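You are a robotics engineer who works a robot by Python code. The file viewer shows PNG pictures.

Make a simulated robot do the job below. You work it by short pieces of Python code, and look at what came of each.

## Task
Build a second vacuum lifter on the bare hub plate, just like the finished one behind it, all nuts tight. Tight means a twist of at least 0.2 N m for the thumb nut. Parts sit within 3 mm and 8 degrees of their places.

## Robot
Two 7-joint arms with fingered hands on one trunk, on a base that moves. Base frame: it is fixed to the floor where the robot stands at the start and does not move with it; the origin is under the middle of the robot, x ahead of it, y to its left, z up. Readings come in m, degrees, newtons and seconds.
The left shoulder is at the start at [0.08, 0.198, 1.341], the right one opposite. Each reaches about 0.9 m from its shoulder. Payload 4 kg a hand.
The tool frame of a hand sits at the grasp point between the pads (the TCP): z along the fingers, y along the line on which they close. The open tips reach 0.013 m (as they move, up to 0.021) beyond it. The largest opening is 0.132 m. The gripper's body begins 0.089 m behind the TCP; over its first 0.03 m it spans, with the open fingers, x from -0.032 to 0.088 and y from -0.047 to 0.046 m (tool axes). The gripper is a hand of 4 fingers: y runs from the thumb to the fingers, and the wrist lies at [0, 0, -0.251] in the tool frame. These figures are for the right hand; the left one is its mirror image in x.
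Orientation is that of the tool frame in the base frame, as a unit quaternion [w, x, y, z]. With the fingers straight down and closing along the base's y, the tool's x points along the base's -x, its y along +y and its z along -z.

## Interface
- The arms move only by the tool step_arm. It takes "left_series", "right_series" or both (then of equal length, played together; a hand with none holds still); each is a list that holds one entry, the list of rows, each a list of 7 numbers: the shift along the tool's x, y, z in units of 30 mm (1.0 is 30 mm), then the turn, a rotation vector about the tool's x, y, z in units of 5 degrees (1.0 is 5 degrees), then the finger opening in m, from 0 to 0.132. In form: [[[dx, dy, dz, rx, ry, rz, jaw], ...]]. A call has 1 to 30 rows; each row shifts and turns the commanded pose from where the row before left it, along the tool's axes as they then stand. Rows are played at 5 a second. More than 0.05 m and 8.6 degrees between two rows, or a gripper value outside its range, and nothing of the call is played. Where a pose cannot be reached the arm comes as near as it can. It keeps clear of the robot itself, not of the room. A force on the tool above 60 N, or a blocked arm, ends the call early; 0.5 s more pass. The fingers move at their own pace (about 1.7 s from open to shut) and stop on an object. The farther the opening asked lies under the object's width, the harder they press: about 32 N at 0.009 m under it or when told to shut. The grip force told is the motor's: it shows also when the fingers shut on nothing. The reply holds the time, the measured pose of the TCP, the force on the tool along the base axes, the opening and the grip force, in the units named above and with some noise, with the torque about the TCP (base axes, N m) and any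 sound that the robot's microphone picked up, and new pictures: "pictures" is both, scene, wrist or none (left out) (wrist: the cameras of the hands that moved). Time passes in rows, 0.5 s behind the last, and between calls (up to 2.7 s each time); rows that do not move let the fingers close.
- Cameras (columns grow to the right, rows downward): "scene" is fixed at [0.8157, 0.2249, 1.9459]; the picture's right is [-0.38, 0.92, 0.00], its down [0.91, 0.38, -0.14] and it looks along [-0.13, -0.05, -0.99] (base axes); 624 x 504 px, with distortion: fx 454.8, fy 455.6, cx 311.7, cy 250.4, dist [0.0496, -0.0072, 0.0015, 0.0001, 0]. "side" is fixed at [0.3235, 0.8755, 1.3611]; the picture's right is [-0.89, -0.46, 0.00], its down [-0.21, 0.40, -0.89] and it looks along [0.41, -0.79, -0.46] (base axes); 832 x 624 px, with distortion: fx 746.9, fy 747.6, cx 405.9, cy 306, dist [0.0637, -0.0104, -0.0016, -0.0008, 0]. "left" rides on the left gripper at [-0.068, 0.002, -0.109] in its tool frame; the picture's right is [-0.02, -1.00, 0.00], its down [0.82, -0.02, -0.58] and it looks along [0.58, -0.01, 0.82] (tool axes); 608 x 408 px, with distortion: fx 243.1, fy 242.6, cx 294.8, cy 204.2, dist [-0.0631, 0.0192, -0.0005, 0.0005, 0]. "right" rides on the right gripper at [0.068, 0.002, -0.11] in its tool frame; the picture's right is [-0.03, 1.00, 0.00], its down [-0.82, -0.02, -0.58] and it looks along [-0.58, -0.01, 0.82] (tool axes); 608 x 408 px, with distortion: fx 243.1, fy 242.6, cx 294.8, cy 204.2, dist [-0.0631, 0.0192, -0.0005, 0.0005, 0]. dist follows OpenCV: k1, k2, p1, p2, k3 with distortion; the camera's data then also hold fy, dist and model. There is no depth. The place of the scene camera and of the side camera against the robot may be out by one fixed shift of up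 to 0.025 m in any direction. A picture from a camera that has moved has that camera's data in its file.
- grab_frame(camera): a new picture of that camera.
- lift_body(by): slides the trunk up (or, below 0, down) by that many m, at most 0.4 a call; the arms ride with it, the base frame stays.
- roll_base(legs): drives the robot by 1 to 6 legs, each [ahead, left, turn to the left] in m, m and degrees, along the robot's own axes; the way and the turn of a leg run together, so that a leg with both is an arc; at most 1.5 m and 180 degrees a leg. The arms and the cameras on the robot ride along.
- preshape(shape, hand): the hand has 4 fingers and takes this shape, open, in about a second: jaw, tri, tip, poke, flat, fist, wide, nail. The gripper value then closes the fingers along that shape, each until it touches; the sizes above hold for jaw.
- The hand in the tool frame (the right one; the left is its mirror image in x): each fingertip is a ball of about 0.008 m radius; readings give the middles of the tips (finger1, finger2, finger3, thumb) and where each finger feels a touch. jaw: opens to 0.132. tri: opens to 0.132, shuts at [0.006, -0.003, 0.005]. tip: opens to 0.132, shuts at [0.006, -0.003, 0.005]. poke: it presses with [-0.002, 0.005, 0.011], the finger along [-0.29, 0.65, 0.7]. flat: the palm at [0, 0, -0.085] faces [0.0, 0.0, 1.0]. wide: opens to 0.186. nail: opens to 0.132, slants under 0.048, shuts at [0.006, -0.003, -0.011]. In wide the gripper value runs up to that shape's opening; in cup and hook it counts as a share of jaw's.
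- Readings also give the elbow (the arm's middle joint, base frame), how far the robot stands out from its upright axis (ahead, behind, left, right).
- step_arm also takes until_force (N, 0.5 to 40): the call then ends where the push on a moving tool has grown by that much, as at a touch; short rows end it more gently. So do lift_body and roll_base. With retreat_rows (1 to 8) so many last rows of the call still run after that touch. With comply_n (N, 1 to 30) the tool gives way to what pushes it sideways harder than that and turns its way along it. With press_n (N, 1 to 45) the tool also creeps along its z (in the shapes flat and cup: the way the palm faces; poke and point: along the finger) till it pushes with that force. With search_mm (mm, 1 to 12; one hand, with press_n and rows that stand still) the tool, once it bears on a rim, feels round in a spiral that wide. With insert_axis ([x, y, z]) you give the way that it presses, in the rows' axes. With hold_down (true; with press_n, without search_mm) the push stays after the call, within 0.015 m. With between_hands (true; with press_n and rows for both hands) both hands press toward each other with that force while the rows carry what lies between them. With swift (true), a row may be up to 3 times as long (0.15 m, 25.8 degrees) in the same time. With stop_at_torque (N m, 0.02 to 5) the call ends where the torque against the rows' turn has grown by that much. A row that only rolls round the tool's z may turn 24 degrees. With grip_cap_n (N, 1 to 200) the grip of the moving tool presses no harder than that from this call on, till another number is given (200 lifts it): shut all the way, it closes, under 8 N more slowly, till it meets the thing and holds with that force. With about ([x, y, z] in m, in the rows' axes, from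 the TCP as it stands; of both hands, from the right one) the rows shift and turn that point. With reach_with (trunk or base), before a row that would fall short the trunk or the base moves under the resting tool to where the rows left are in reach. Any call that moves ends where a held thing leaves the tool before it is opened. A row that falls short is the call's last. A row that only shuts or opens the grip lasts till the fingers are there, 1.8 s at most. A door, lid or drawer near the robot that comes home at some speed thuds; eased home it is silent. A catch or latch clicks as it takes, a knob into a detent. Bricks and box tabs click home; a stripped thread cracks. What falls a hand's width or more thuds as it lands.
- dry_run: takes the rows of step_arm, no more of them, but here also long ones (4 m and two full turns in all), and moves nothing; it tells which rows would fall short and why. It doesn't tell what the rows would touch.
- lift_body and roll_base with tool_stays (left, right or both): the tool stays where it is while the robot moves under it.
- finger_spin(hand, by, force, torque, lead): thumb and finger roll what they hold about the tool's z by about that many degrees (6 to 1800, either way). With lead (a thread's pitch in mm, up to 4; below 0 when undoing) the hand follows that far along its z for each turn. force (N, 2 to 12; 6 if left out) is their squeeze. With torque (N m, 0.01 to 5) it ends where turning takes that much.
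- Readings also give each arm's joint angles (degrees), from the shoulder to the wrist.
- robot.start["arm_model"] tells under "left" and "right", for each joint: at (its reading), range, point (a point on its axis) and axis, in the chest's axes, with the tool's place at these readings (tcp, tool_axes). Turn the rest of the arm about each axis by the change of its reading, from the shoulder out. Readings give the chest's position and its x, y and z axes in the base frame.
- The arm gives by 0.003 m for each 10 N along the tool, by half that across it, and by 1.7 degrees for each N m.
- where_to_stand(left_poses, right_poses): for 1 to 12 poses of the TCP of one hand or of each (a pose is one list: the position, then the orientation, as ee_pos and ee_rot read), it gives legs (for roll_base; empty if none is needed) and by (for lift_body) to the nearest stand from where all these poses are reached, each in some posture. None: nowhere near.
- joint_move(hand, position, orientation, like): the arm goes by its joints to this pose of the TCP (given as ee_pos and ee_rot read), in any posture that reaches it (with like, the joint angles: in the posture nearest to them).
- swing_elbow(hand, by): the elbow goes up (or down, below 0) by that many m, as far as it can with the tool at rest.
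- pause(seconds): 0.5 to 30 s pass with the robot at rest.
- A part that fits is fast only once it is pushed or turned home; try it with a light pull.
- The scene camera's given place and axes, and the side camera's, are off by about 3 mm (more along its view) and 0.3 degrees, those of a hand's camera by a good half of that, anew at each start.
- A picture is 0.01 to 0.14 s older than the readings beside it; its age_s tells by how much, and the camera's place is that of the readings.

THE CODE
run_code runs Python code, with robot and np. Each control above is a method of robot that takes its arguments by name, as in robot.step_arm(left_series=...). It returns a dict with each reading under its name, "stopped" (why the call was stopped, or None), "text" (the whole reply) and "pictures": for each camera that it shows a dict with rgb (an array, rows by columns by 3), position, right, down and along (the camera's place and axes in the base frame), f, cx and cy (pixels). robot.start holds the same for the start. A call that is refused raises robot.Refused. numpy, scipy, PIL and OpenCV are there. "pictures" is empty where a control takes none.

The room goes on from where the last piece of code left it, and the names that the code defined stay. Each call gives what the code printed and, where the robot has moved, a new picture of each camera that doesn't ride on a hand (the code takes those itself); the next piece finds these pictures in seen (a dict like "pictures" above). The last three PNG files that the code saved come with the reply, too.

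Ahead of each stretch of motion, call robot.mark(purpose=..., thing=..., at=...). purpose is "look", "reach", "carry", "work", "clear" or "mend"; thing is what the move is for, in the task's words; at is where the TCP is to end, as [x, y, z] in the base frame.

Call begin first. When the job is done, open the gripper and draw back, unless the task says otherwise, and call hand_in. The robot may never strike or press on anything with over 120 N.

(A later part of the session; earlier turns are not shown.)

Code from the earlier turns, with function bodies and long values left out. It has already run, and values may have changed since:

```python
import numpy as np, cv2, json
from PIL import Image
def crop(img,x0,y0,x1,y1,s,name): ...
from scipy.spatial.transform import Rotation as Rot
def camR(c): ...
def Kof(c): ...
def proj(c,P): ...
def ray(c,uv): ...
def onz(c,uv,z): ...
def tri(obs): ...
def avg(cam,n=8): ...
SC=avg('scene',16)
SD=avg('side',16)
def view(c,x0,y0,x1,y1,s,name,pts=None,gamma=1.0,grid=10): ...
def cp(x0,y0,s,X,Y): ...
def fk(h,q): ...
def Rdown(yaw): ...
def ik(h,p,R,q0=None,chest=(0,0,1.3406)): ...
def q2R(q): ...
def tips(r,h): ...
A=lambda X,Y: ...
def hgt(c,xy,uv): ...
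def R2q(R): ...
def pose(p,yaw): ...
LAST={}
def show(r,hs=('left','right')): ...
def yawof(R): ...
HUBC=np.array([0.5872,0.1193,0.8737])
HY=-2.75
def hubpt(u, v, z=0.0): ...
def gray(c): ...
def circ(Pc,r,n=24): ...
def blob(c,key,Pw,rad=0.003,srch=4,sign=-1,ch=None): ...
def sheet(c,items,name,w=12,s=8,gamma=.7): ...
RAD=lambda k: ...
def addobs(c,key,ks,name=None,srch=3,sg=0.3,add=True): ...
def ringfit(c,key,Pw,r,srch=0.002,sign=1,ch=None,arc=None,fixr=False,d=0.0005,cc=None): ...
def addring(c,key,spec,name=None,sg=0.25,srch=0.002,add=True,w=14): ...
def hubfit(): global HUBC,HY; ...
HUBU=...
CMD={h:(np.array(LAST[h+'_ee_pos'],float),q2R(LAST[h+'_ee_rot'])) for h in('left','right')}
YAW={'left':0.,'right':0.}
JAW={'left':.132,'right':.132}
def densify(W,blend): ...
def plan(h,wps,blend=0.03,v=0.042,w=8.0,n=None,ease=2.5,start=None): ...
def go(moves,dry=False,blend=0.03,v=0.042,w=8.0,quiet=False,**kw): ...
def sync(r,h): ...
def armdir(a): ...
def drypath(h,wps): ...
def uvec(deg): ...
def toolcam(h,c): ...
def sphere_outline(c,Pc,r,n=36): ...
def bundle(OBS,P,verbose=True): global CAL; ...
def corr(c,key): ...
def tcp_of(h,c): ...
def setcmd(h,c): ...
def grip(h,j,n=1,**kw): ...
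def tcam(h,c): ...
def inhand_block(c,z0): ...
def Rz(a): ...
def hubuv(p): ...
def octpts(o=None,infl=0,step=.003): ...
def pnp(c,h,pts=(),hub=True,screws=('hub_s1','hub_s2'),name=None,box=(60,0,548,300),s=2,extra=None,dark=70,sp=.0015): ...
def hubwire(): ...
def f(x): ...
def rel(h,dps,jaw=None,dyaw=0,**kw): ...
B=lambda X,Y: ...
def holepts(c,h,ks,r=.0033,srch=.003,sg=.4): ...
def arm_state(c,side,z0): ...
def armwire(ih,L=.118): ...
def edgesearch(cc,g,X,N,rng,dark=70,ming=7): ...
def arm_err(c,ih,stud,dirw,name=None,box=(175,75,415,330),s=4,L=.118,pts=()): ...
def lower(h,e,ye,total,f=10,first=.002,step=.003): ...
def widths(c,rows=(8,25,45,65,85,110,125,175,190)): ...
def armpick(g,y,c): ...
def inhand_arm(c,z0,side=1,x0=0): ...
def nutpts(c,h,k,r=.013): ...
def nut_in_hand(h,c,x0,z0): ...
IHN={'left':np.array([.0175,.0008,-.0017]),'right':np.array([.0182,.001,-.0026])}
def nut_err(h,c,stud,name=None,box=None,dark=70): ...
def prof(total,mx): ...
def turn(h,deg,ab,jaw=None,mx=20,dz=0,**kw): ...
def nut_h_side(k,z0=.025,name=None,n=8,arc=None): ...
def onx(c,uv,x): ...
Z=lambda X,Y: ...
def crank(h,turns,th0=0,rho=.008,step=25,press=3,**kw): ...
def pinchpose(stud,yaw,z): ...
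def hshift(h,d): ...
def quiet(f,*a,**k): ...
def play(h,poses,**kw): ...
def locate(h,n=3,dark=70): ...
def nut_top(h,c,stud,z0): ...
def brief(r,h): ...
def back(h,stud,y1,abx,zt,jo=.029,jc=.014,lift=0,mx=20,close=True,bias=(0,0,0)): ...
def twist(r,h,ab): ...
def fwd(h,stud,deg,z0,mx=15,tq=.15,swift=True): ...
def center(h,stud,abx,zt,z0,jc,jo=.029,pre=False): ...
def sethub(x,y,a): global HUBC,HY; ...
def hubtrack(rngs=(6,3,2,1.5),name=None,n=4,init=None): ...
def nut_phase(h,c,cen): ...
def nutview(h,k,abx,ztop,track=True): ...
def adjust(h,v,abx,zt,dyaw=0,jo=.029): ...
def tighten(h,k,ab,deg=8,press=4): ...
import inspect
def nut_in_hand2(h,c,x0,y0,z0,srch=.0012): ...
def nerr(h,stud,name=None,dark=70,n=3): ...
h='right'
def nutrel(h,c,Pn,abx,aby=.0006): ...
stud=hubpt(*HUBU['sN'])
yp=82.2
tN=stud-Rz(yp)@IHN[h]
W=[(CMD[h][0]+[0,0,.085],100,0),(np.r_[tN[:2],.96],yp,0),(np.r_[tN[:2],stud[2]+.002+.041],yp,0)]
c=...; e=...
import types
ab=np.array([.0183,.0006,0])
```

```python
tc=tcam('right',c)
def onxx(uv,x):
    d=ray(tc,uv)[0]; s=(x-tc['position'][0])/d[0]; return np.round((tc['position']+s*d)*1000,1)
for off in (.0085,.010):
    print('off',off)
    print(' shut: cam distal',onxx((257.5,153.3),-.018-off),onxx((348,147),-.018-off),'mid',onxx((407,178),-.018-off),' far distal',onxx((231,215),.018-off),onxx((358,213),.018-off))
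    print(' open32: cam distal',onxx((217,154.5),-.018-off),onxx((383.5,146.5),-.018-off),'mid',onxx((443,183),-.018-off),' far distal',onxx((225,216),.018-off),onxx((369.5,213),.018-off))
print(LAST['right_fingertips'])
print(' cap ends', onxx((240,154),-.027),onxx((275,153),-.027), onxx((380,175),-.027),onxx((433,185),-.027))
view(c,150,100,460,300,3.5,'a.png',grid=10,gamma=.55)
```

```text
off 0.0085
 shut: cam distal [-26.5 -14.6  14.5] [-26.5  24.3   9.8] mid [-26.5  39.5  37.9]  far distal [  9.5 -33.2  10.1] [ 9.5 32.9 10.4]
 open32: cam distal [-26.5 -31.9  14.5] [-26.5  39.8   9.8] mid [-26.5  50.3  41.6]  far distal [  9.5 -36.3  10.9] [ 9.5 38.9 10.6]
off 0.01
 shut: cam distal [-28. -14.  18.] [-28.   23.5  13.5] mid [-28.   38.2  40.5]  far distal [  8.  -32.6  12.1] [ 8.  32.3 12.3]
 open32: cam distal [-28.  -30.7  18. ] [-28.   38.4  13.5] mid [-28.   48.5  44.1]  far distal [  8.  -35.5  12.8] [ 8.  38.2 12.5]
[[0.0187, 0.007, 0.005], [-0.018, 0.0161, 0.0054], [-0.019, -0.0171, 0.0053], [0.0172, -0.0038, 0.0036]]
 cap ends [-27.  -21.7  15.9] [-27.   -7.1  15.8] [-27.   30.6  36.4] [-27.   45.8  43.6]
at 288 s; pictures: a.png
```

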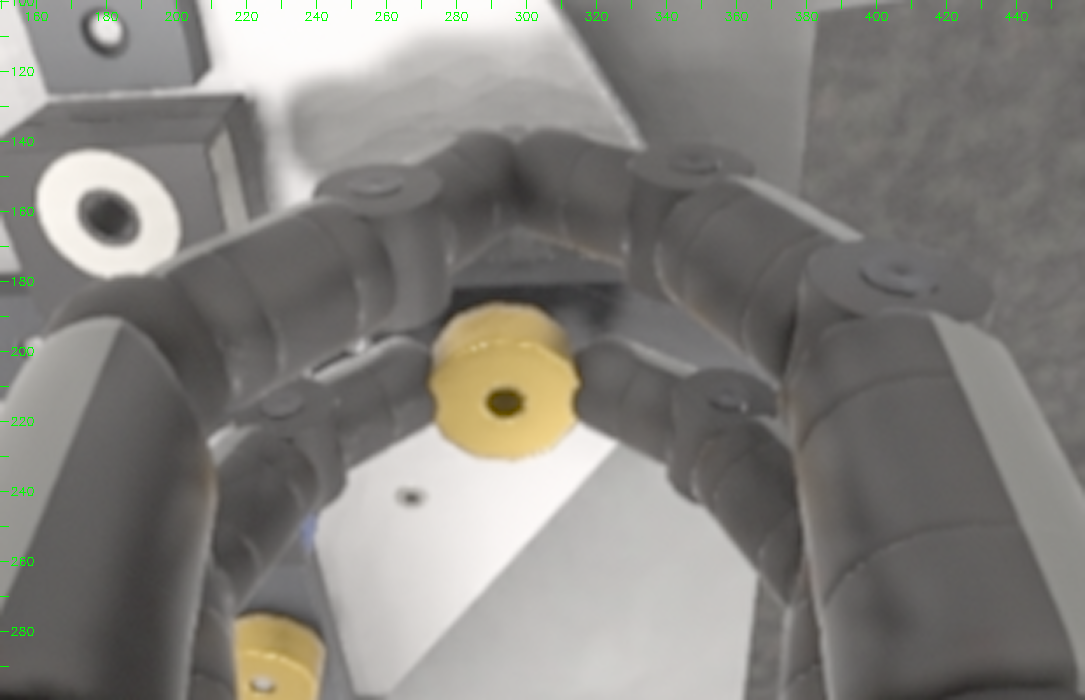

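```python
def fpts(t):
    tip=np.array([t,-5.]); dj=np.array([t+15.5,11.5]); mj=np.array([t+30-4*(t-6)/17,40.])
    s=np.linspace(0,1,8)[:,None]; a=tip+(dj-tip)*s; b=dj+(mj-dj)*s
    return np.vstack([a,b,[[t,-12.5]]]),np.r_[np.linspace(8,9,8),np.linspace(9,9.5,8),2.]
def clr(phi,al,tf,tp,zt,post=56,blk=41):
    # stud at the origin, +x outward; zt: TCP height without tilt (mm)
    X=[];Rr=[]
    for x,t in ((0,tp),(36,tf)):
        q,r=fpts(t)
        for s in(1,-1): X.append(np.c_[np.full(len(q),x),s*q[:,0],q[:,1]+5]); Rr.append(r)
    X=np.vstack(X);Rr=np.concatenate(Rr); a=np.radians(al)
    X=X@np.array([[np.cos(a),0,-np.sin(a)],[0,1,0],[np.sin(a),0,np.cos(a)]]).T; X=X@Rz(phi).T+[0,0,zt-5]
    dp=np.hypot(np.clip(np.hypot(X[:,0]-post,X[:,1])-3,0,None),np.clip(X[:,2]-48,0,None))-Rr
    db=np.linalg.norm(np.c_[np.clip(X[:,0]+blk,0,None),np.clip(np.abs(X[:,1])-44,0,None),np.clip(X[:,2]-23.5,0,None)],axis=1)-Rr
    return dp.min(),db.min()
ph=np.arange(0,181,10)
print('phi          ',' '.join('%4d'%p for p in ph))
for al in (0,10,14,18,22):
    for tf,tp,zt in ((15,17.5,24.5),(22.5,22.5,24.5),(22.5,22.5,32)):
        print('al%2d t%4.1f z%2.0f'%(al,tf,zt),' '.join('%4.0f'%min(clr(p,al,tf,tp,zt)) for p in ph))
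print({k:[ (j['range']) for j in v['joints']] if 'joints' in v else list(v.keys()) for k,v in robot.start['arm_model'].items()})
```

```text
phi              0   10   20   30   40   50   60   70   80   90  100  110  120  130  140  150  160  170  180
al 0 t15.0 z24   14    9    5    1   -5   -5    2    7    6    5    3   -0   -3   -5   -7   -8   -7   -6   -3
al 0 t22.5 z24   19   12    6    1   -5   -9   -2    4    2    1   -2   -5   -8   -8   -8   -8   -8   -7   -3
al 0 t22.5 z32   19   12    6    1   -5   -9   -0    9    5    3    3   -0   -3   -4   -4   -4   -4   -4   -2
al10 t15.0 z24   14    9    7    3   -0   -2    2    6    5    5    4    4    1   -1   -3   -4   -5   -4   -2
al10 t22.5 z24   19   12    6    3   -2   -7   -4    3    2    2    0   -1   -4   -6   -6   -6   -6   -5   -2
al10 t22.5 z32   19   12    6    3   -2   -6   -0    7    8    4    3    4    2    0    0    0    0    1    3
al14 t15.0 z24   15   10    7    5    1    0    3    6    5    5    4    5    3    0   -1   -2   -2   -2   -0
al14 t22.5 z24   20   13    7    3   -1   -5   -3    3    2    2   -0    1   -2   -3   -3   -3   -3   -3   -0
al14 t22.5 z32   20   13    7    3   -1   -4   -0    7    7    4    3    5    4    3    3    3    3    3    5
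al18 t15.0 z24   15   11    8    6    3    2    4    5    5    5    3    3    5    2    1   -0   -0    0    2
al18 t22.5 z24   20   14    8    4    1   -4   -3    2    2    2   -1    1    0   -2   -2   -2   -2   -1    2
al18 t22.5 z32   20   14    8    4    1   -2    1    7    7    5    2    4    6    5    5    5    5    6    7
al22 t15.0 z24   16   11    9    7    5    3    5    5    4    5    3    2    5    4    2    1    1    2    3
al22 t22.5 z24   21   14    9    5    2   -2   -2    2    1    1   -1   -1    2    1    1    1    1    1    3
al22 t22.5 z32   21   14    9    5    2    1    2    7    7    6    2    2    7    8    8    8    8    8    9
{'left': ['at', 'range', 'point', 'axis', 'slides', 'tcp', 'tool_axes'], 'right': ['at', 'range', 'point', 'axis', 'slides', 'tcp', 'tool_axes']}
at 288 s; pictures: none, as the robot has not moved
```

```python
print({h:robot.start['arm_model'][h]['range'] for h in('left','right')})
def Ry(d): return Rot.from_rotvec([0,np.radians(d),0]).as_matrix()
def tpose(cen,yaw,abx,al,aby=.0005):
    """pose with the pinch's ball centres at cen; the free pair raised by tilt al"""
    Rw=Rz(yaw)@Ry(np.sign(abx)*al); return cen-Rw@np.array([abx,aby,-.005]),Rw@Rdown(0)
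def dryposes(h,ps):
    p,R=CMD[h]; rows=[]
    for q,Rn in ps:
        rows.append([float(x) for x in np.r_[R.T@(q-p)/.03,np.degrees(Rot.from_matrix(R.T@Rn).as_rotvec())/5,0.03]]); p,R=q,Rn
    t=robot.dry_run(**{h+'_series':[rows]})['text']; return ' '.join(l for l in t.split('\n') if 'fingertips' not in l)[:330]
sN=hubpt(*HUBU['sN']); sF=hubpt(*HUBU['sF']); sR=hubpt(*HUBU['sR'])
for al in (10,16):
    print('right near',al,dryposes('right',[tpose(sN+[0,0,.021],y,.0183,al) for y in np.linspace(90,-80,9)]))
    print('left far',al,dryposes('left',[tpose(sF+[0,0,.08],-93,.0183,al)]+[tpose(sF+[0,0,.021],y,.0183,al) for y in np.linspace(-93,-283,9)]))
    print('left near',al,dryposes('left',[tpose(sN+[0,0,.08],-93,-.0183,al)]+[tpose(sN+[0,0,.021],y,-.0183,al) for y in np.linspace(-93,-283,9)]))
```

```text
{'left': [[-107.0, 107.0], [-66.0, 124.0], [-26.0, 95.0], [2.0, 147.0], [-164.0, 164.0], [-164.0, 164.0], [-172.0, 172.0]], 'right': [[-107.0, 107.0], [-66.0, 124.0], [-26.0, 95.0], [2.0, 147.0], [-164.0, 164.0], [-164.0, 164.0], [-172.0, 172.0]]}
right near 10 every row is in reach
left far 10 left hand would fall short: row 1, 2, 3, 4, 5, 6, 7, 8, 9, 10 (row 1: the arm would meet the other arm; short by 0.087 m and 4.0 degrees; the last pose is in reach with the trunk moved by -0.15 m; with reach_with the robot looks for a place from which the rows are in reach)
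left near 10 left hand would fall short: row 1, 2, 3, 4, 5, 6, 7, 8, 9, 10 (row 1: the arm would meet the other arm; short by 0.104 m and 4.0 degrees; no clear posture reaches the last pose from here; it does with the base 0.0 m ahead and -0.1 to the left; it does with the tool turned by [-7.0, -29.0, -5.0] degrees about the base axes; with 
right near 16 every row is in reach
left far 16 left hand would fall short: row 1, 2, 3, 4, 5, 6, 7, 8, 9, 10 (row 1: the arm would meet the other arm; short by 0.103 m and 7.0 degrees; the last pose is in reach with the trunk moved by -0.1 m; with reach_with the robot looks for a place from which the rows are in reach)
left near 16 left hand would fall short: row 1, 2, 3, 4, 5, 6, 7, 8, 9, 10 (row 1: the arm would meet the other arm; short by 0.097 m and 6.0 degrees; no clear posture reaches the last pose from here; it does with the base -0.1 m ahead and 0.0 to the left and the trunk moved by -0.15; it does with the tool turned by [-7.0, -28.0, -8.0] degre
at 288 s; pictures: scene, side
```

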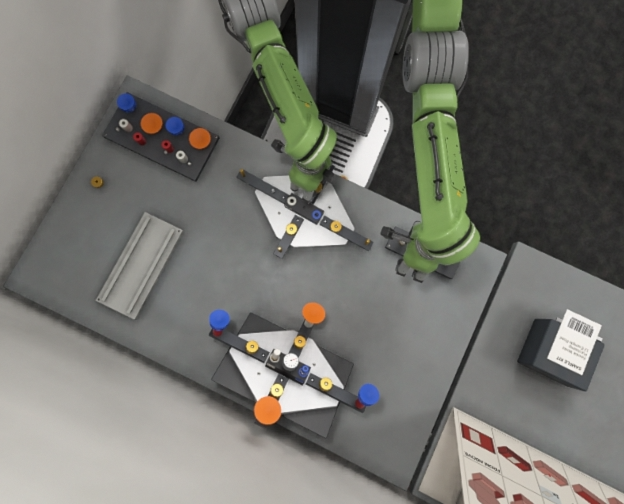

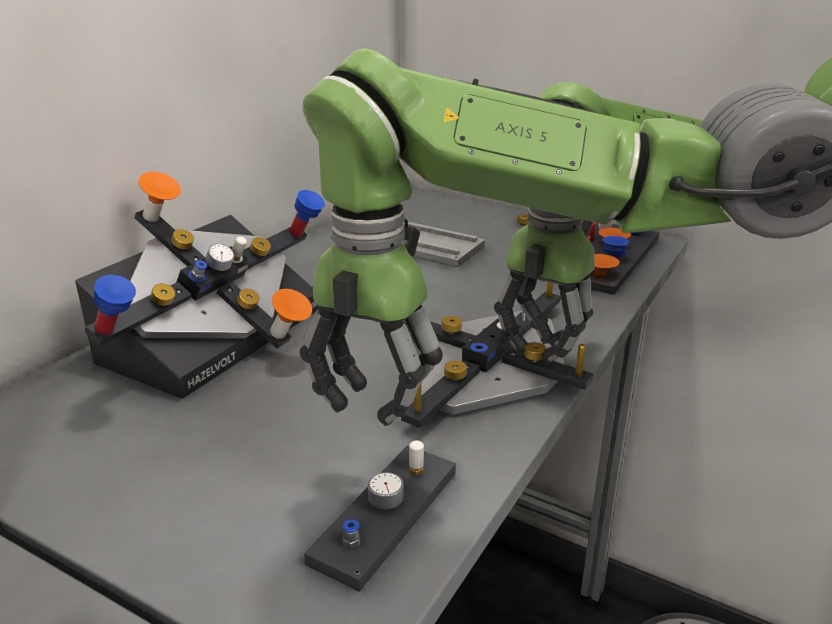

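```python
ph=np.arange(0,111,10)
for al,tf,tp,zt in ((0,7,17.5,28.7),(0,7,17.5,24.5),(6,7,17.5,24.5),(16,15,17.5,27),(16,15,17.5,24),(16,23,23,24),(16,23,23,34),(16,23,23,37),(16,23,23,40)):
    print('al%2d t%4.1f z%2.0f'%(al,tf,zt),' '.join('%4.1f'%min(clr(p,al,tf,tp,zt)) for p in ph))
hubtrack((4,2,1.5))
sN=hubpt(*HUBU['sN'])
# where the near post stands
sd=avg('side',4); sc=avg('scene',4)
pN=hubpt(0,-.114,.048)
a=view(sd,555,330,605,390,8,None,pts=proj(corr(SD,'side'),circ(pN,.003,8)),grid=0,gamma=.8); b=view(sc,310,145,360,205,8,None,pts=proj(corr(SC,'scene'),circ(pN,.003,8)),grid=0,gamma=.8)
Image.fromarray(np.hstack([a,b])).save('a.png')
print(dryposes('right',[tpose(sN+[0,0,.0235],y,.0189,0) for y in np.linspace(82,-84,9)]))
print(dryposes('right',[tpose(sN+[0,0,.021],y,.0183,16) for y in np.linspace(82,-90,9)]))
```

```text
al 0 t 7.0 z29 10.2  7.9  4.8  0.4 -0.9  2.9  9.3  9.8  8.0  6.4  8.0  8.0
al 0 t 7.0 z24 10.2  7.9  4.8  0.3 -2.1  0.9  7.6  6.9  5.9  4.7  5.9  5.1
al 6 t 7.0 z24 10.4  8.5  6.4  3.2  1.0  3.0  8.0  6.5  5.6  4.9  5.0  7.3
al16 t15.0 z27 15.1 10.2  7.5  5.4  2.0  1.4  4.6  7.3  6.8  7.0  4.3  5.2
al16 t15.0 z24 15.1 10.2  7.5  5.4  2.0  0.7  3.2  5.1  4.7  4.8  3.2  3.7
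al16 t23.0 z24 20.4 13.5  7.4  3.7 -0.0 -4.6 -3.5  1.7  1.0  1.0 -1.2  1.0
al16 t23.0 z34 20.4 13.5  7.4  3.7  0.1 -1.8  0.9  7.3  8.4  4.7  2.8  5.3
al16 t23.0 z37 20.4 13.5  7.4  3.7  0.6  0.0  3.2  8.8  9.9  5.4  4.2  6.5
al16 t23.0 z40 20.4 13.5  7.4  3.7  1.4  2.0  5.3 10.6 10.1  6.4  5.3  7.8
hub [ 0.5934  0.1178 -7.8058] moved [ 0.76 -1.29  0.04] edges [142, 55] med 0.10
every row is in reach
right hand would fall short: row 9 (row 9: joint 7 at its end (1 is at the shoulder); short by 0.001 m and 5.0 degrees; another posture of the arm reaches the last pose; with reach_with the robot looks for a place from which the rows are in reach)
at 288 s; pictures: scene, side, a.png
```

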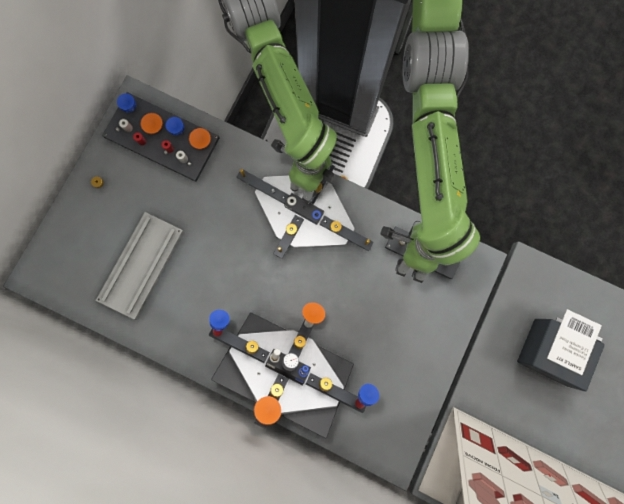

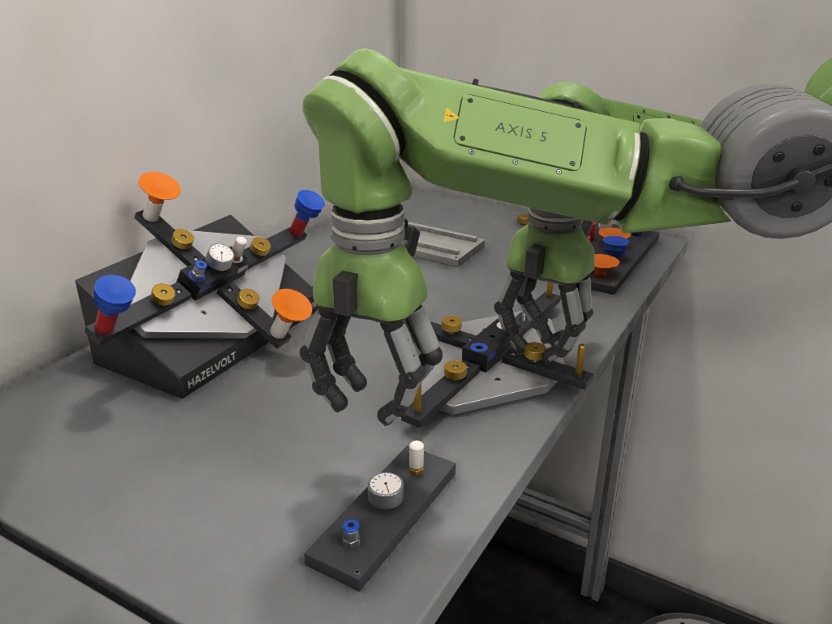

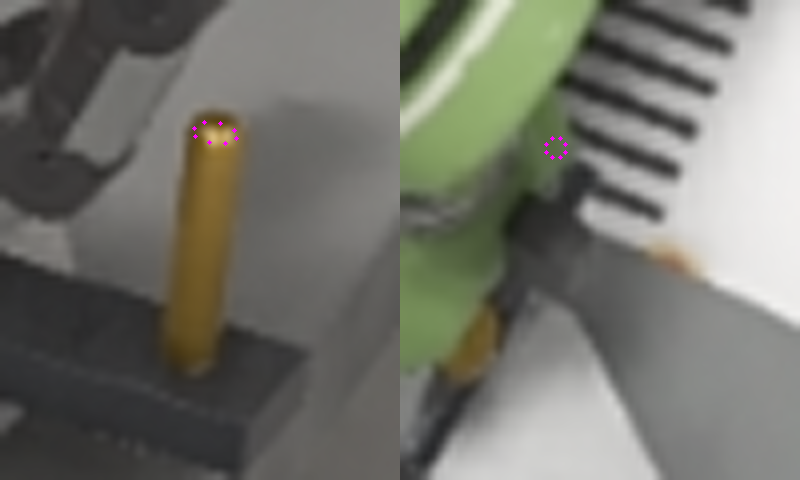

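```python
TILT={'left':0.,'right':0.}
def Rt_(yaw,abx,al): return Rz(yaw)@Ry(np.sign(abx)*al)@Rdown(0)
def yawt(R):
    """yaw of a hand tilted about its pinch axis"""
    y=(R@Rdown(0).T)[:,1]; return np.degrees(np.arctan2(-y[0],y[1]))
def arc(h,abt,seq,abx,jaw=None,**kw):
    """abt: the point in the tool frame; seq: (yaw,tilt) per row"""
    j=JAW[h] if jaw is None else jaw; R=Rt_(YAW[h],abx,TILT[h]); rows=[]
    for y,al in seq:
        Rn=Rt_(y,abx,al); rows.append([0,0,0]+[float(x) for x in np.degrees(Rot.from_matrix(R.T@Rn).as_rotvec())/5]+[float(j)]); R=Rn
    r=robot.step_arm(**{h+'_series':[rows]},about=[float(x) for x in abt],**kw); JAW[h]=j; LAST.update({k:v for k,v in r.items() if k!='pictures'})
    Rm=q2R(r[h+'_ee_rot'])
    if r['stopped']:
        y=yawt(Rm); mid=(YAW[h]+seq[-1][0])/2; YAW[h]=y+360*round((mid-y)/360); TILT[h]=np.degrees(np.arccos(np.clip(-Rm[2,2],-1,1)))
    else: YAW[h],TILT[h]=seq[-1]
    CMD[h]=(np.array(r[h+'_ee_pos'],float),Rt_(YAW[h],abx,TILT[h])); return r
def twist2(r,h,abt):
    rv=q2R(r[h+'_ee_rot'])@np.array(abt); Fv=np.array(r[h+'_ft_force']); return r[h+'_ft_torque'][2]-(rv[0]*Fv[1]-rv[1]*Fv[0])
h='right'; robot.mark(purpose='work',thing='thumb nut on the near arm',at=[float(x) for x in tpose(sN+[0,0,.0235],-80,.0189,8)[0]])
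YAW[h]=yawof(q2R(LAST[h+'_ee_rot'])); y0=YAW[h]
ys=y0-np.cumsum(prof(y0+80,8.2)); seq=[(y,8*min(1,(y0-y)/36)) for y in ys]
abt=Rdown(0).T@np.array([.0189,-.00055,-.005])
r=arc(h,abt,seq,.0189,press_n=2,stop_at_torque=.15)
print(brief(r,h),'twist %.2f'%twist2(r,h,abt),r.get(h+'_touch'),r[h+'_joint angles'])
hubtrack((4,2,1.5)); sN=hubpt(*HUBU['sN'])
c=avg(h,3); pnp(c,h,name='a.png',box=(100,0,520,330),s=2.5); p,Rt=tcp_of(h,c); print(np.round((p+Rt@abt-sN)*1000,2),yawt(Rt))
print(nut_top(h,c,sN,.026))
```

```text
t 292.2 yaw -80 F [2.7, -1.1, 2.2] Tz 0.05 gf 14 op 0.0045  twist 0.00 [None, [-0.0177, 0.0116, 0.0047], [-0.0181, -0.0121, 0.0046], None] [-44.5, 6.2, 15.1, 88.5, 137.2, 133.6, 167.3]
hub [ 0.5934  0.1177 -7.8227] moved [-0.04 -0.04 -0.02] edges [139, 57] med 0.10
pnp d [-0.06 -1.09  1.92] [ 0.01 -0.01  0.34] infl 0.27 edges 108 med 0.06 pts [-1.  -0.2]
[-0.33 -0.31 23.25] -79.88935689203943
(np.float64(0.02704896048826975), array([0.5358, 0.125 , 0.9003]))
at 292 s; pictures: scene, side, a.png
```

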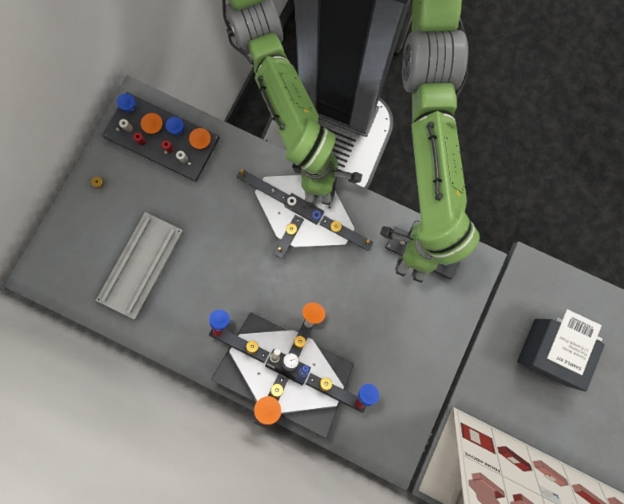

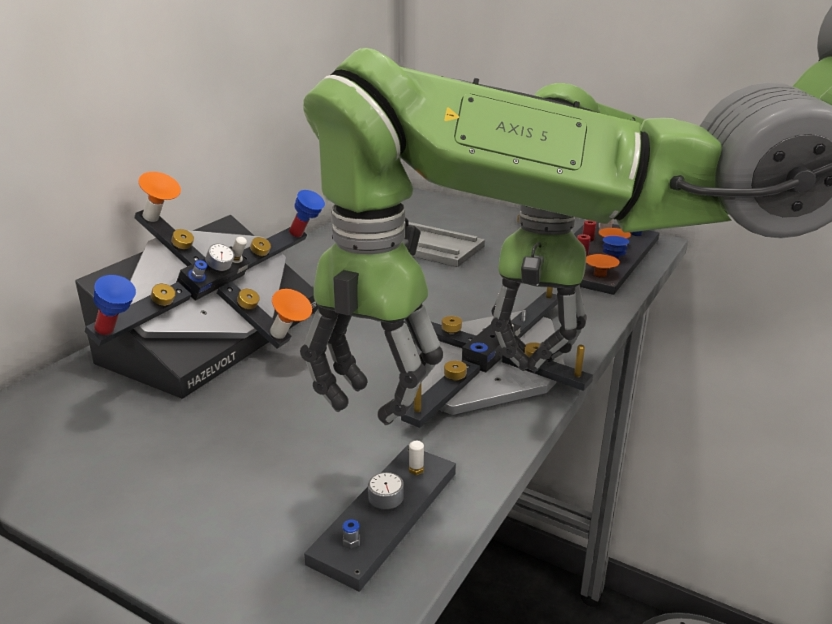

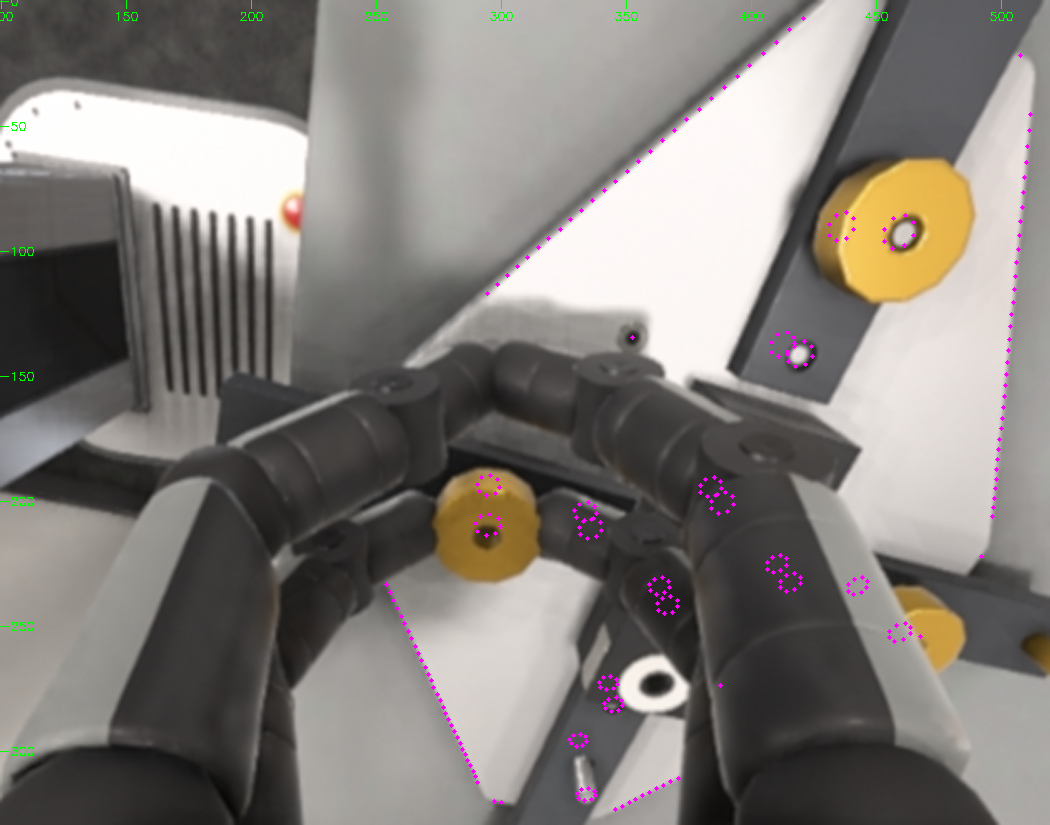

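```python
for al,tf,tp,zt in ((12,11,17.5,24),(12,23,23,24),(12,23,23,34),(12,23,23,41),(12,23,23,44)):
    print('al%2d t%4.1f z%2.0f'%(al,tf,zt),' '.join('%4.1f'%min(clr(p,al,tf,tp,zt)) for p in ph))
def pinch_t(abx,aby=.0005): return Rdown(0).T@np.array([abx,aby,-.005])
def tback(h,stud,y1,abx,zc,al,lift,jo=.030,bias=(0,0,0),mx=24,jc=None):
    """open, swing back to yaw y1 about the stud (lifted by lift), end open with the balls' centres zc above the hub"""
    c,p,Rt=locate(h); y0=YAW[h]; a0=TILT[h]; R0=Rt_(y0,abx,a0); CMD[h]=(p,R0); abt=pinch_t(abx)
    c0=p+R0@abt; c1=stud+[0,0,zc]+bias; ps=[(p,R0,jo)]
    D=y1-y0
    if lift:
        n=int(np.ceil((D-26)/mx)); ys=np.r_[0,6,6+(D-26)*np.arange(1,n+1)/n,D-7,D-1,D]; ls=np.r_[.45,.92,np.ones(n-1),.88,.45,.1,0]*lift
    else:
        ys=np.cumsum(prof(D,mx)); ls=ys*0
    for s,l in zip(ys,ls):
        g=min(1,s/D*2); R=Rt_(y0+s,abx,a0+(al-a0)*min(1,s/D*4)); ps.append((c0*(1-g)+c1*g+[0,0,l]-R@abt,R,jo))
    if jc is not None: ps+=[ps[-1],(ps[-1][0],ps[-1][1],jc)]
    r=play(h,ps,swift=True); YAW[h]=y1; TILT[h]=al; print('back',brief(r,h)); return r
def tlook(h,k,abx,z0,track=True,name=None):
    if track: quiet(hubtrack,(4,2,1.5),None,2)
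    stud=hubpt(*HUBU[k]); c,p,Rt=locate(h); zt,Pc=nut_top(h,c,stud,z0); pc=p+Rt@pinch_t(abx)
    Ph,rh,qh=ringfit(c,h,stud+[0,0,z0],.0033,.002)
    Rw=Rz(YAW[h]); e1=Rw.T@(stud-pc); e2=Rw.T@(Pc-pc); e3=Rw.T@(Ph-pc)
    print('  hub %.4f %.4f %.2f | ball z %.1f nut top %.1f | axis from pinch: hub %s outer %s hole %s(q%.1f)'%(HUBC[0],HUBC[1],HY,-e1[2]*1000,zt*1000,np.round(e1[:2]*1000,1),np.round(e2[:2]*1000,1),np.round(e3[:2]*1000,1),qh))
    if name: view(c,180,110,420,280,4,name,pts=np.vstack([proj(corr(c,h),circ(Pc,.0127)),proj(corr(c,h),[stud+[0,0,.022]])]),grid=0,gamma=.8)
    return dict(c=c,p=p,Rt=Rt,stud=stud,pc=pc,zt=zt,Pc=Pc,Ph=Ph,qh=qh)
r=tback(h,sN,80,.0183,.0228,12,.019)
v=tlook(h,'sN',.0183,.0262,name='a.png'); print(LAST[h+'_joint angles'],LAST['chest position'])
```

```text
al12 t11.0 z24 12.5  9.0  7.5  4.8  2.1  2.1  5.7  5.6  4.9  5.0  3.6  5.5
al12 t23.0 z24 20.0 13.0  6.8  2.9 -1.4 -6.2 -4.1  2.0  1.2  1.2 -0.7 -0.6
al12 t23.0 z34 20.0 13.0  6.8  2.9 -1.4 -3.7 -0.0  7.6  8.5  4.2  3.4  6.6
al12 t23.0 z41 20.0 13.0  6.8  2.9  0.1  0.8  4.8 10.7  9.7  6.4  6.3  9.3
al12 t23.0 z44 20.0 13.0  6.8  2.9  1.3  2.8  7.0 12.6 10.6  7.5  7.4 10.5
back t 295.7 yaw 80 F [0.2, -0.4, 0.2] Tz 0.00 gf 0 op 0.0303 
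  hub 0.5934 0.1177 -7.82 | ball z 21.6 nut top 26.7 | axis from pinch: hub [ 0.1 -0.1] outer [ 0.3 -0.1] hole [ 0.6 -0.1](q5.0)
[-48.9, -1.5, 48.9, 51.4, 118.8, 140.4, 3.2] [0.1654, 0.0213, 1.3923]
at 296 s; pictures: scene, side, a.png
```

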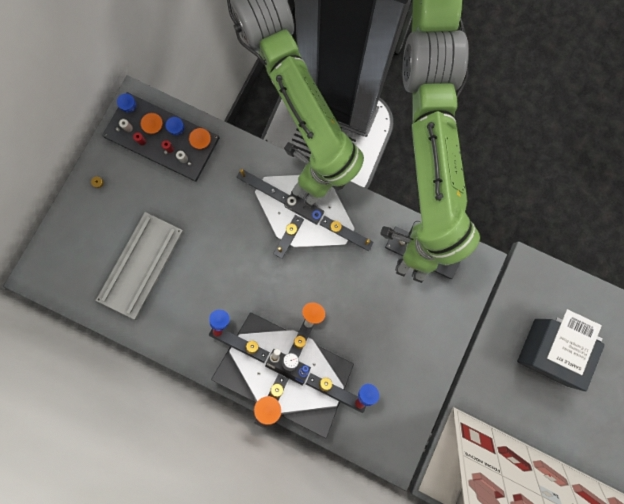

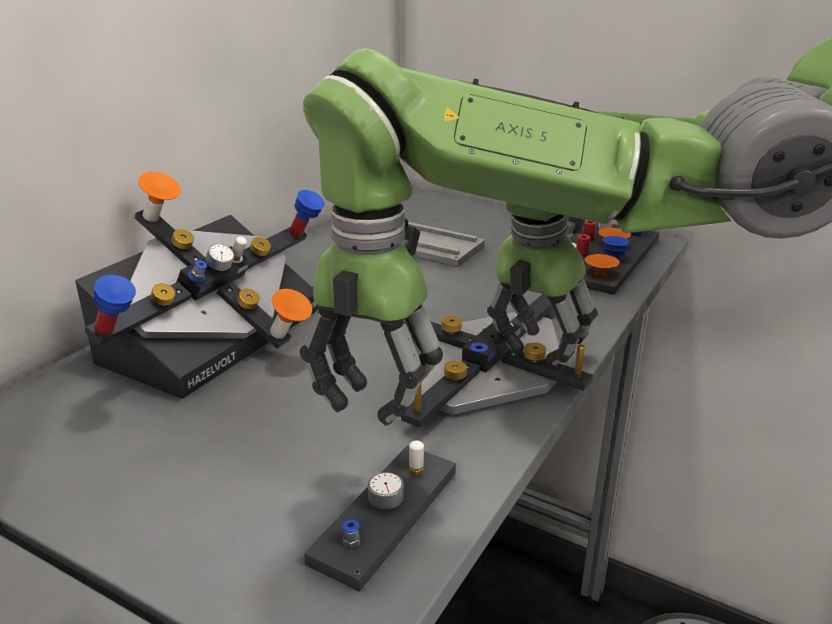

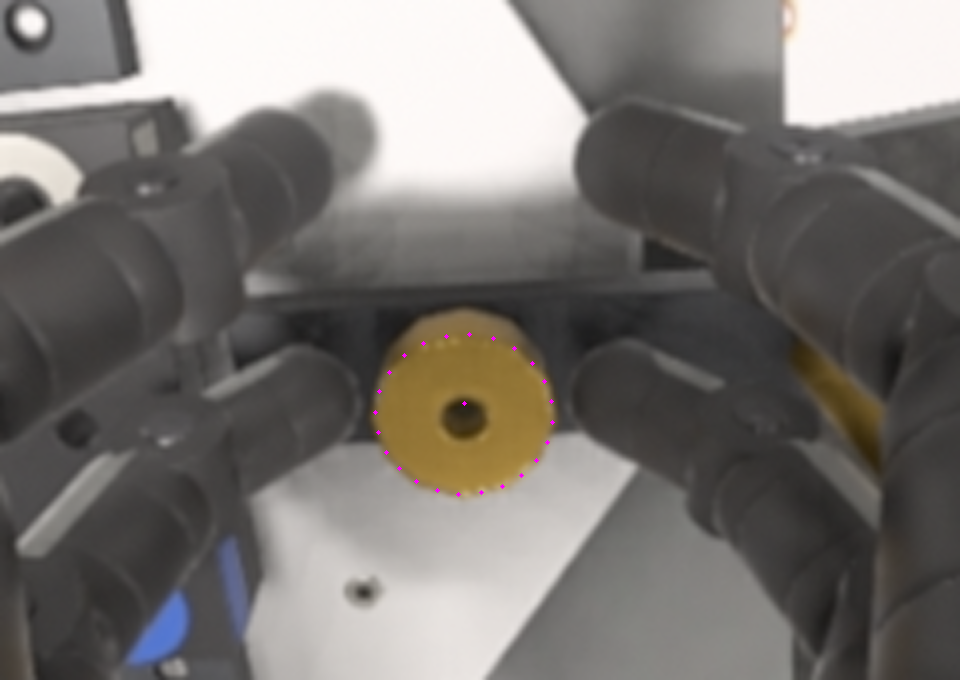

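```python
def tclose(h,v,abx,zc,jc,jo=.030,tol=.0007):
    ax=(v['stud']+v['Pc'])/2; ax[2]=v['stud'][2]+zc; d=ax-v['pc']; p0,R0=CMD[h]
    if np.hypot(*d[:2])>.0035: print('far off',d); return None
    mv=np.hypot(*d[:2])>tol or abs(d[2])>.0012
    ps=([(p0+d,R0,jo)]*2 if mv else [])+[(p0+d*mv,R0,jc)]
    r=play(h,ps); print('  close',np.round(d*1000,1),'moved' if mv else '',brief(r,h)); return r
def tfwd(h,k,abx,y1,z0,mx=14,tq=.15,dz=0,**kw):
    stud=hubpt(*HUBU[k]); c,p,Rt=locate(h); zt,Pc=nut_top(h,c,stud,z0); pc=p+Rt@pinch_t(abx)
    ax=(stud+Pc)/2; ax[2]=pc[2]; e=Rz(YAW[h]).T@(ax-pc)
    if np.hypot(*e[:2])>.0025: print('axis off',e); return {'stopped':'axis off'},None
    abt=Rt.T@(ax-p); seq=[(y,TILT[h]) for y in YAW[h]-np.cumsum(prof(YAW[h]-y1,mx))]
    if mx>8.6: kw['swift']=True
    r=arc(h,abt,seq,abx,stop_at_torque=tq,**kw)
    print('  fwd: ball z %.1f top %.1f e %s |'%((pc-stud)[2]*1000,zt*1000,np.round(e[:2]*1000,1)),brief(r,h),'twist %.2f'%twist2(r,h,abt)); return r,abt
r=tclose(h,v,.0183,.022,.006)
r,abt=tfwd(h,'sN',.0183,-80,.0262,mx=12)
v=tlook(h,'sN',.0183,.026); print(LAST[h+'_joint angles'])
if not r['stopped']:
    r=tback(h,v['stud'],80,.0183,.023,12,.019)
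    v=tlook(h,'sN',.0183,.026,name='a.png')
```

```text
close [0.1 0.2 0.4]  t 300.8 yaw 80 F [0.5, 0.0, -1.4] Tz 0.00 gf 13 op 0.0180 
  fwd: ball z 20.8 top 26.9 e [0.3 0.3] | t 304.8 yaw -80 F [1.3, -1.2, -3.1] Tz 0.07 gf 14 op 0.0180  twist 0.05
  hub 0.5934 0.1178 -7.82 | ball z 21.7 nut top 27.2 | axis from pinch: hub [0.8 0.3] outer [1.3 0.3] hole [1.6 0.3](q4.3)
[-42.3, 3.4, 16.2, 89.9, 144.3, 128.7, 169.5]
back t 310.9 yaw 80 F [-1.0, -0.1, -0.6] Tz -0.02 gf 0 op 0.0295 
  hub 0.5934 0.1177 -7.82 | ball z 24.1 nut top 26.6 | axis from pinch: hub [-1.2  0.2] outer [-0.9  0. ] hole [-0.6 -0. ](q4.8)
at 311 s; pictures: scene, side, a.png
```

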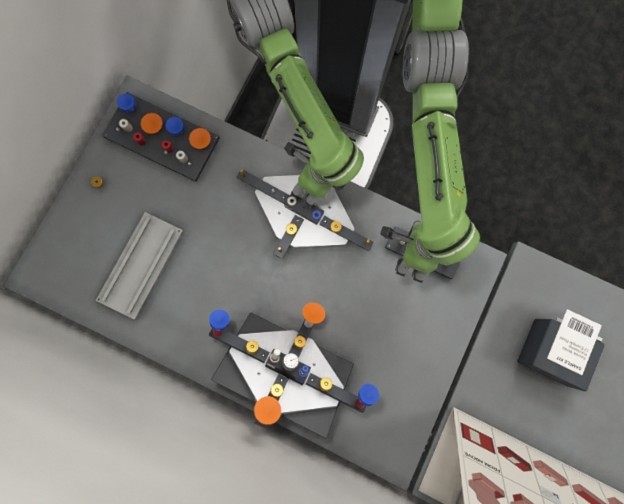

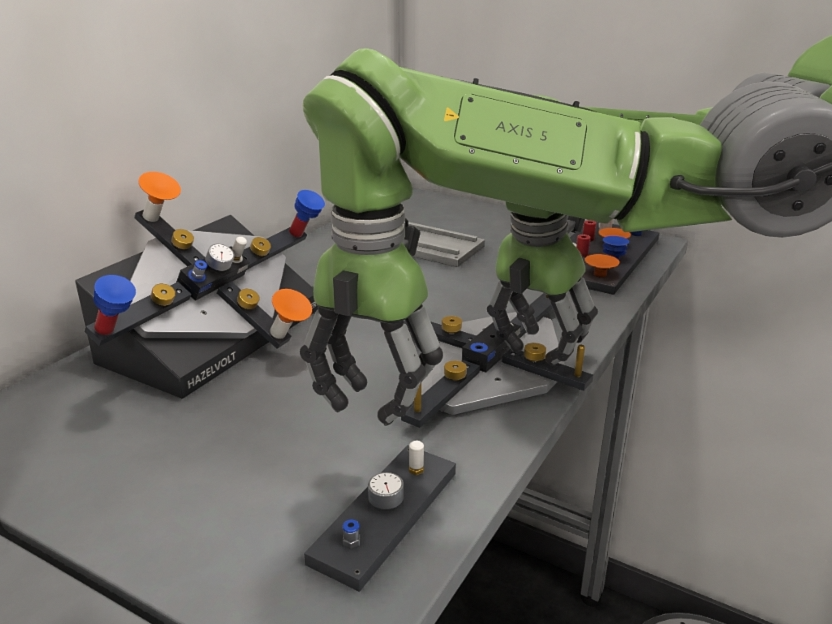

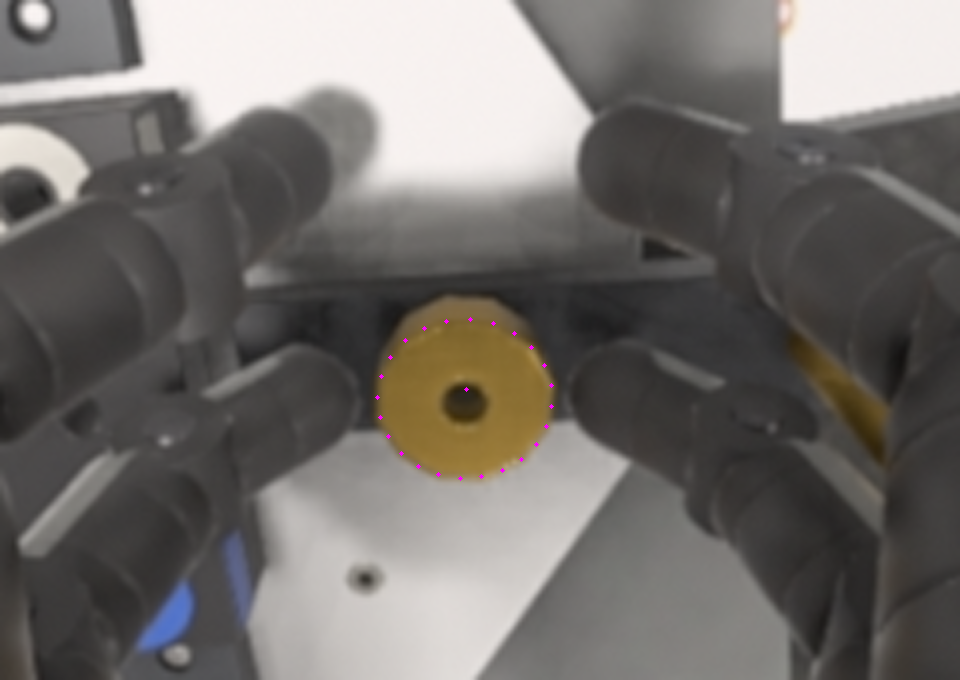

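```python
SIDE=[avg('side',8)]; HC=[v['c']]
r=tclose(h,v,.0183,.0225,.006); print(r[h+'_fingertips'])
r,abt=tfwd(h,'sN',.0183,-80,.0262,mx=8.4,press_n=2)
v=tlook(h,'sN',.0183,.026)
if not r['stopped']:
    r=tback(h,v['stud'],80,.0183,.0225,12,.019)
    v=tlook(h,'sN',.0183,.026); SIDE.append(avg('side',8)); HC.append(v['c'])
    a=np.hstack([view(s,515,335,555,370,12,None,grid=0,gamma=.8) for s in SIDE]); b=np.hstack([view(s,275,190,315,230,12,None,grid=0,gamma=.7) for s in HC])
    Image.fromarray(np.vstack([a,b])).save('a.png')
```

```text
close [-0.3 -1.  -1.6] moved t 316.4 yaw 80 F [-0.8, -0.4, -2.7] Tz -0.01 gf 14 op 0.0166 
[[0.0184, 0.0043, 0.0005], [-0.0184, 0.0178, 0.0055], [-0.0183, -0.0179, 0.0048], [0.0182, -0.0083, 0.0011]]
  fwd: ball z 21.4 top 26.2 e [ 0.  -0.1] | t 321.2 yaw -49 F [-2.1, 3.4, 0.8] Tz 0.07 gf 14 op 0.0170 stopped in row 18 (right hand): the torque grew by the amount asked; the commanded pose is now the measured on twist 0.06
  hub 0.5934 0.1177 -7.82 | ball z 20.2 nut top 26.8 | axis from pinch: hub [1.2 0.1] outer [1.6 0.3] hole [1.9 0.2](q4.3)
at 322 s; pictures: scene, side
```

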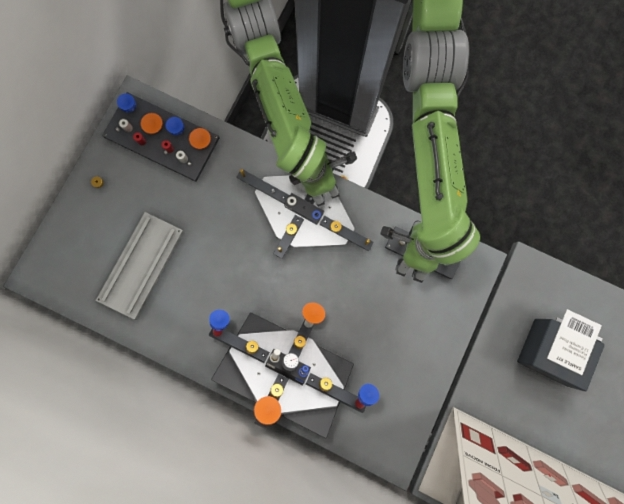

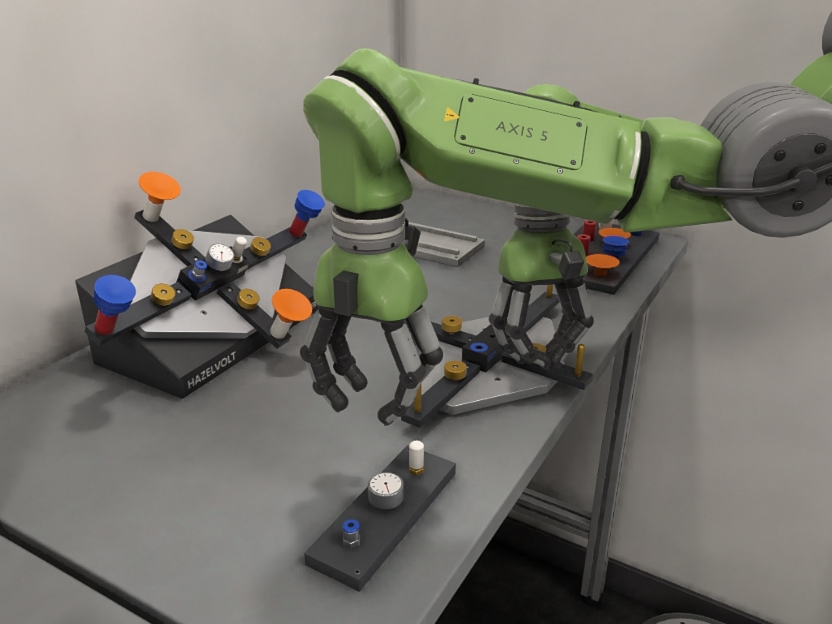

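```python
print(r['text'])
c=v['c']; sd=avg('side',6)
a=view(c,130,70,470,300,3,None,pts=proj(corr(c,h),circ(hubpt(0,-.114,.048),.0033,10)),grid=0,gamma=.6); b=view(sd,480,290,610,405,6,None,grid=0,gamma=.7)
Image.fromarray(a).save('a.png'); Image.fromarray(b).save('b.png')
```

```text
t: 321.2
left_ee_pos: [0.6114, 0.379, 0.963]
left_ee_rot: [-0.004, 0.694, 0.72, 0.001]
left_ft_force: [-0.3, -0.4, -0.1]
left_ft_torque: [-0.01, 0.02, 0.02]
left_opening: 0.0326
left_grasp_force: 0.1
left_shape: tip
left_fingertips: [[-0.017, 0.0231, 0.0051], [0.0183, 0.0238, 0.0048], [0.0178, -0.0234, 0.005], [-0.0192, -0.0238, 0.0046]]
left_joint angles: [23.4, -24.3, 83.9, 42.4, 44.9, -127.6, 24.0]
left_elbow: [0.3297, 0.2545, 1.1895]
right_ee_pos: [0.5227, 0.1393, 0.9012]
right_ee_rot: [-0.097, 0.41, 0.906, 0.041]
right_ft_force: [-2.1, 3.4, 0.8]
right_ft_torque: [0.09, -0.02, 0.07]
right_opening: 0.017
right_grasp_force: 14.2
right_shape: jaw
right_fingertips: [[0.0184, 0.0043, 0.0005], [-0.0184, 0.0178, 0.0055], [-0.0189, -0.0174, 0.0045], [0.0182, -0.0083, 0.0011]]
right_touch: [-, [-0.0201, 0.0149, 0.0087], [-0.0198, -0.011, 0.0038], -]
right_joint angles: [-41.6, 4.5, 20.5, 82.6, 141.1, 136.6, 132.5]
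right_elbow: [0.3341, -0.0991, 1.0919]
right joints allow a turn about the tool's z of: [40.0, -310.0]
trunk travel left (down, up): [-0.805, 0.035]
robot x, y, heading: [0.1611, 0.0173, -0.3]
stands out: [0.511, 0.275, 0.416, 0.292]
chest position: [0.1661, 0.0215, 1.3953]
chest axes: [[1.0, -0.0002, -0.0017], [0.0002, 1.0, -0.0014], [0.0017, 0.0014, 1.0]]
stops so far: 1
stopped in row 18 (right hand): the torque grew by the amount asked; the commanded pose is now the measured one
at 325 s; pictures: a.png, b.png
```

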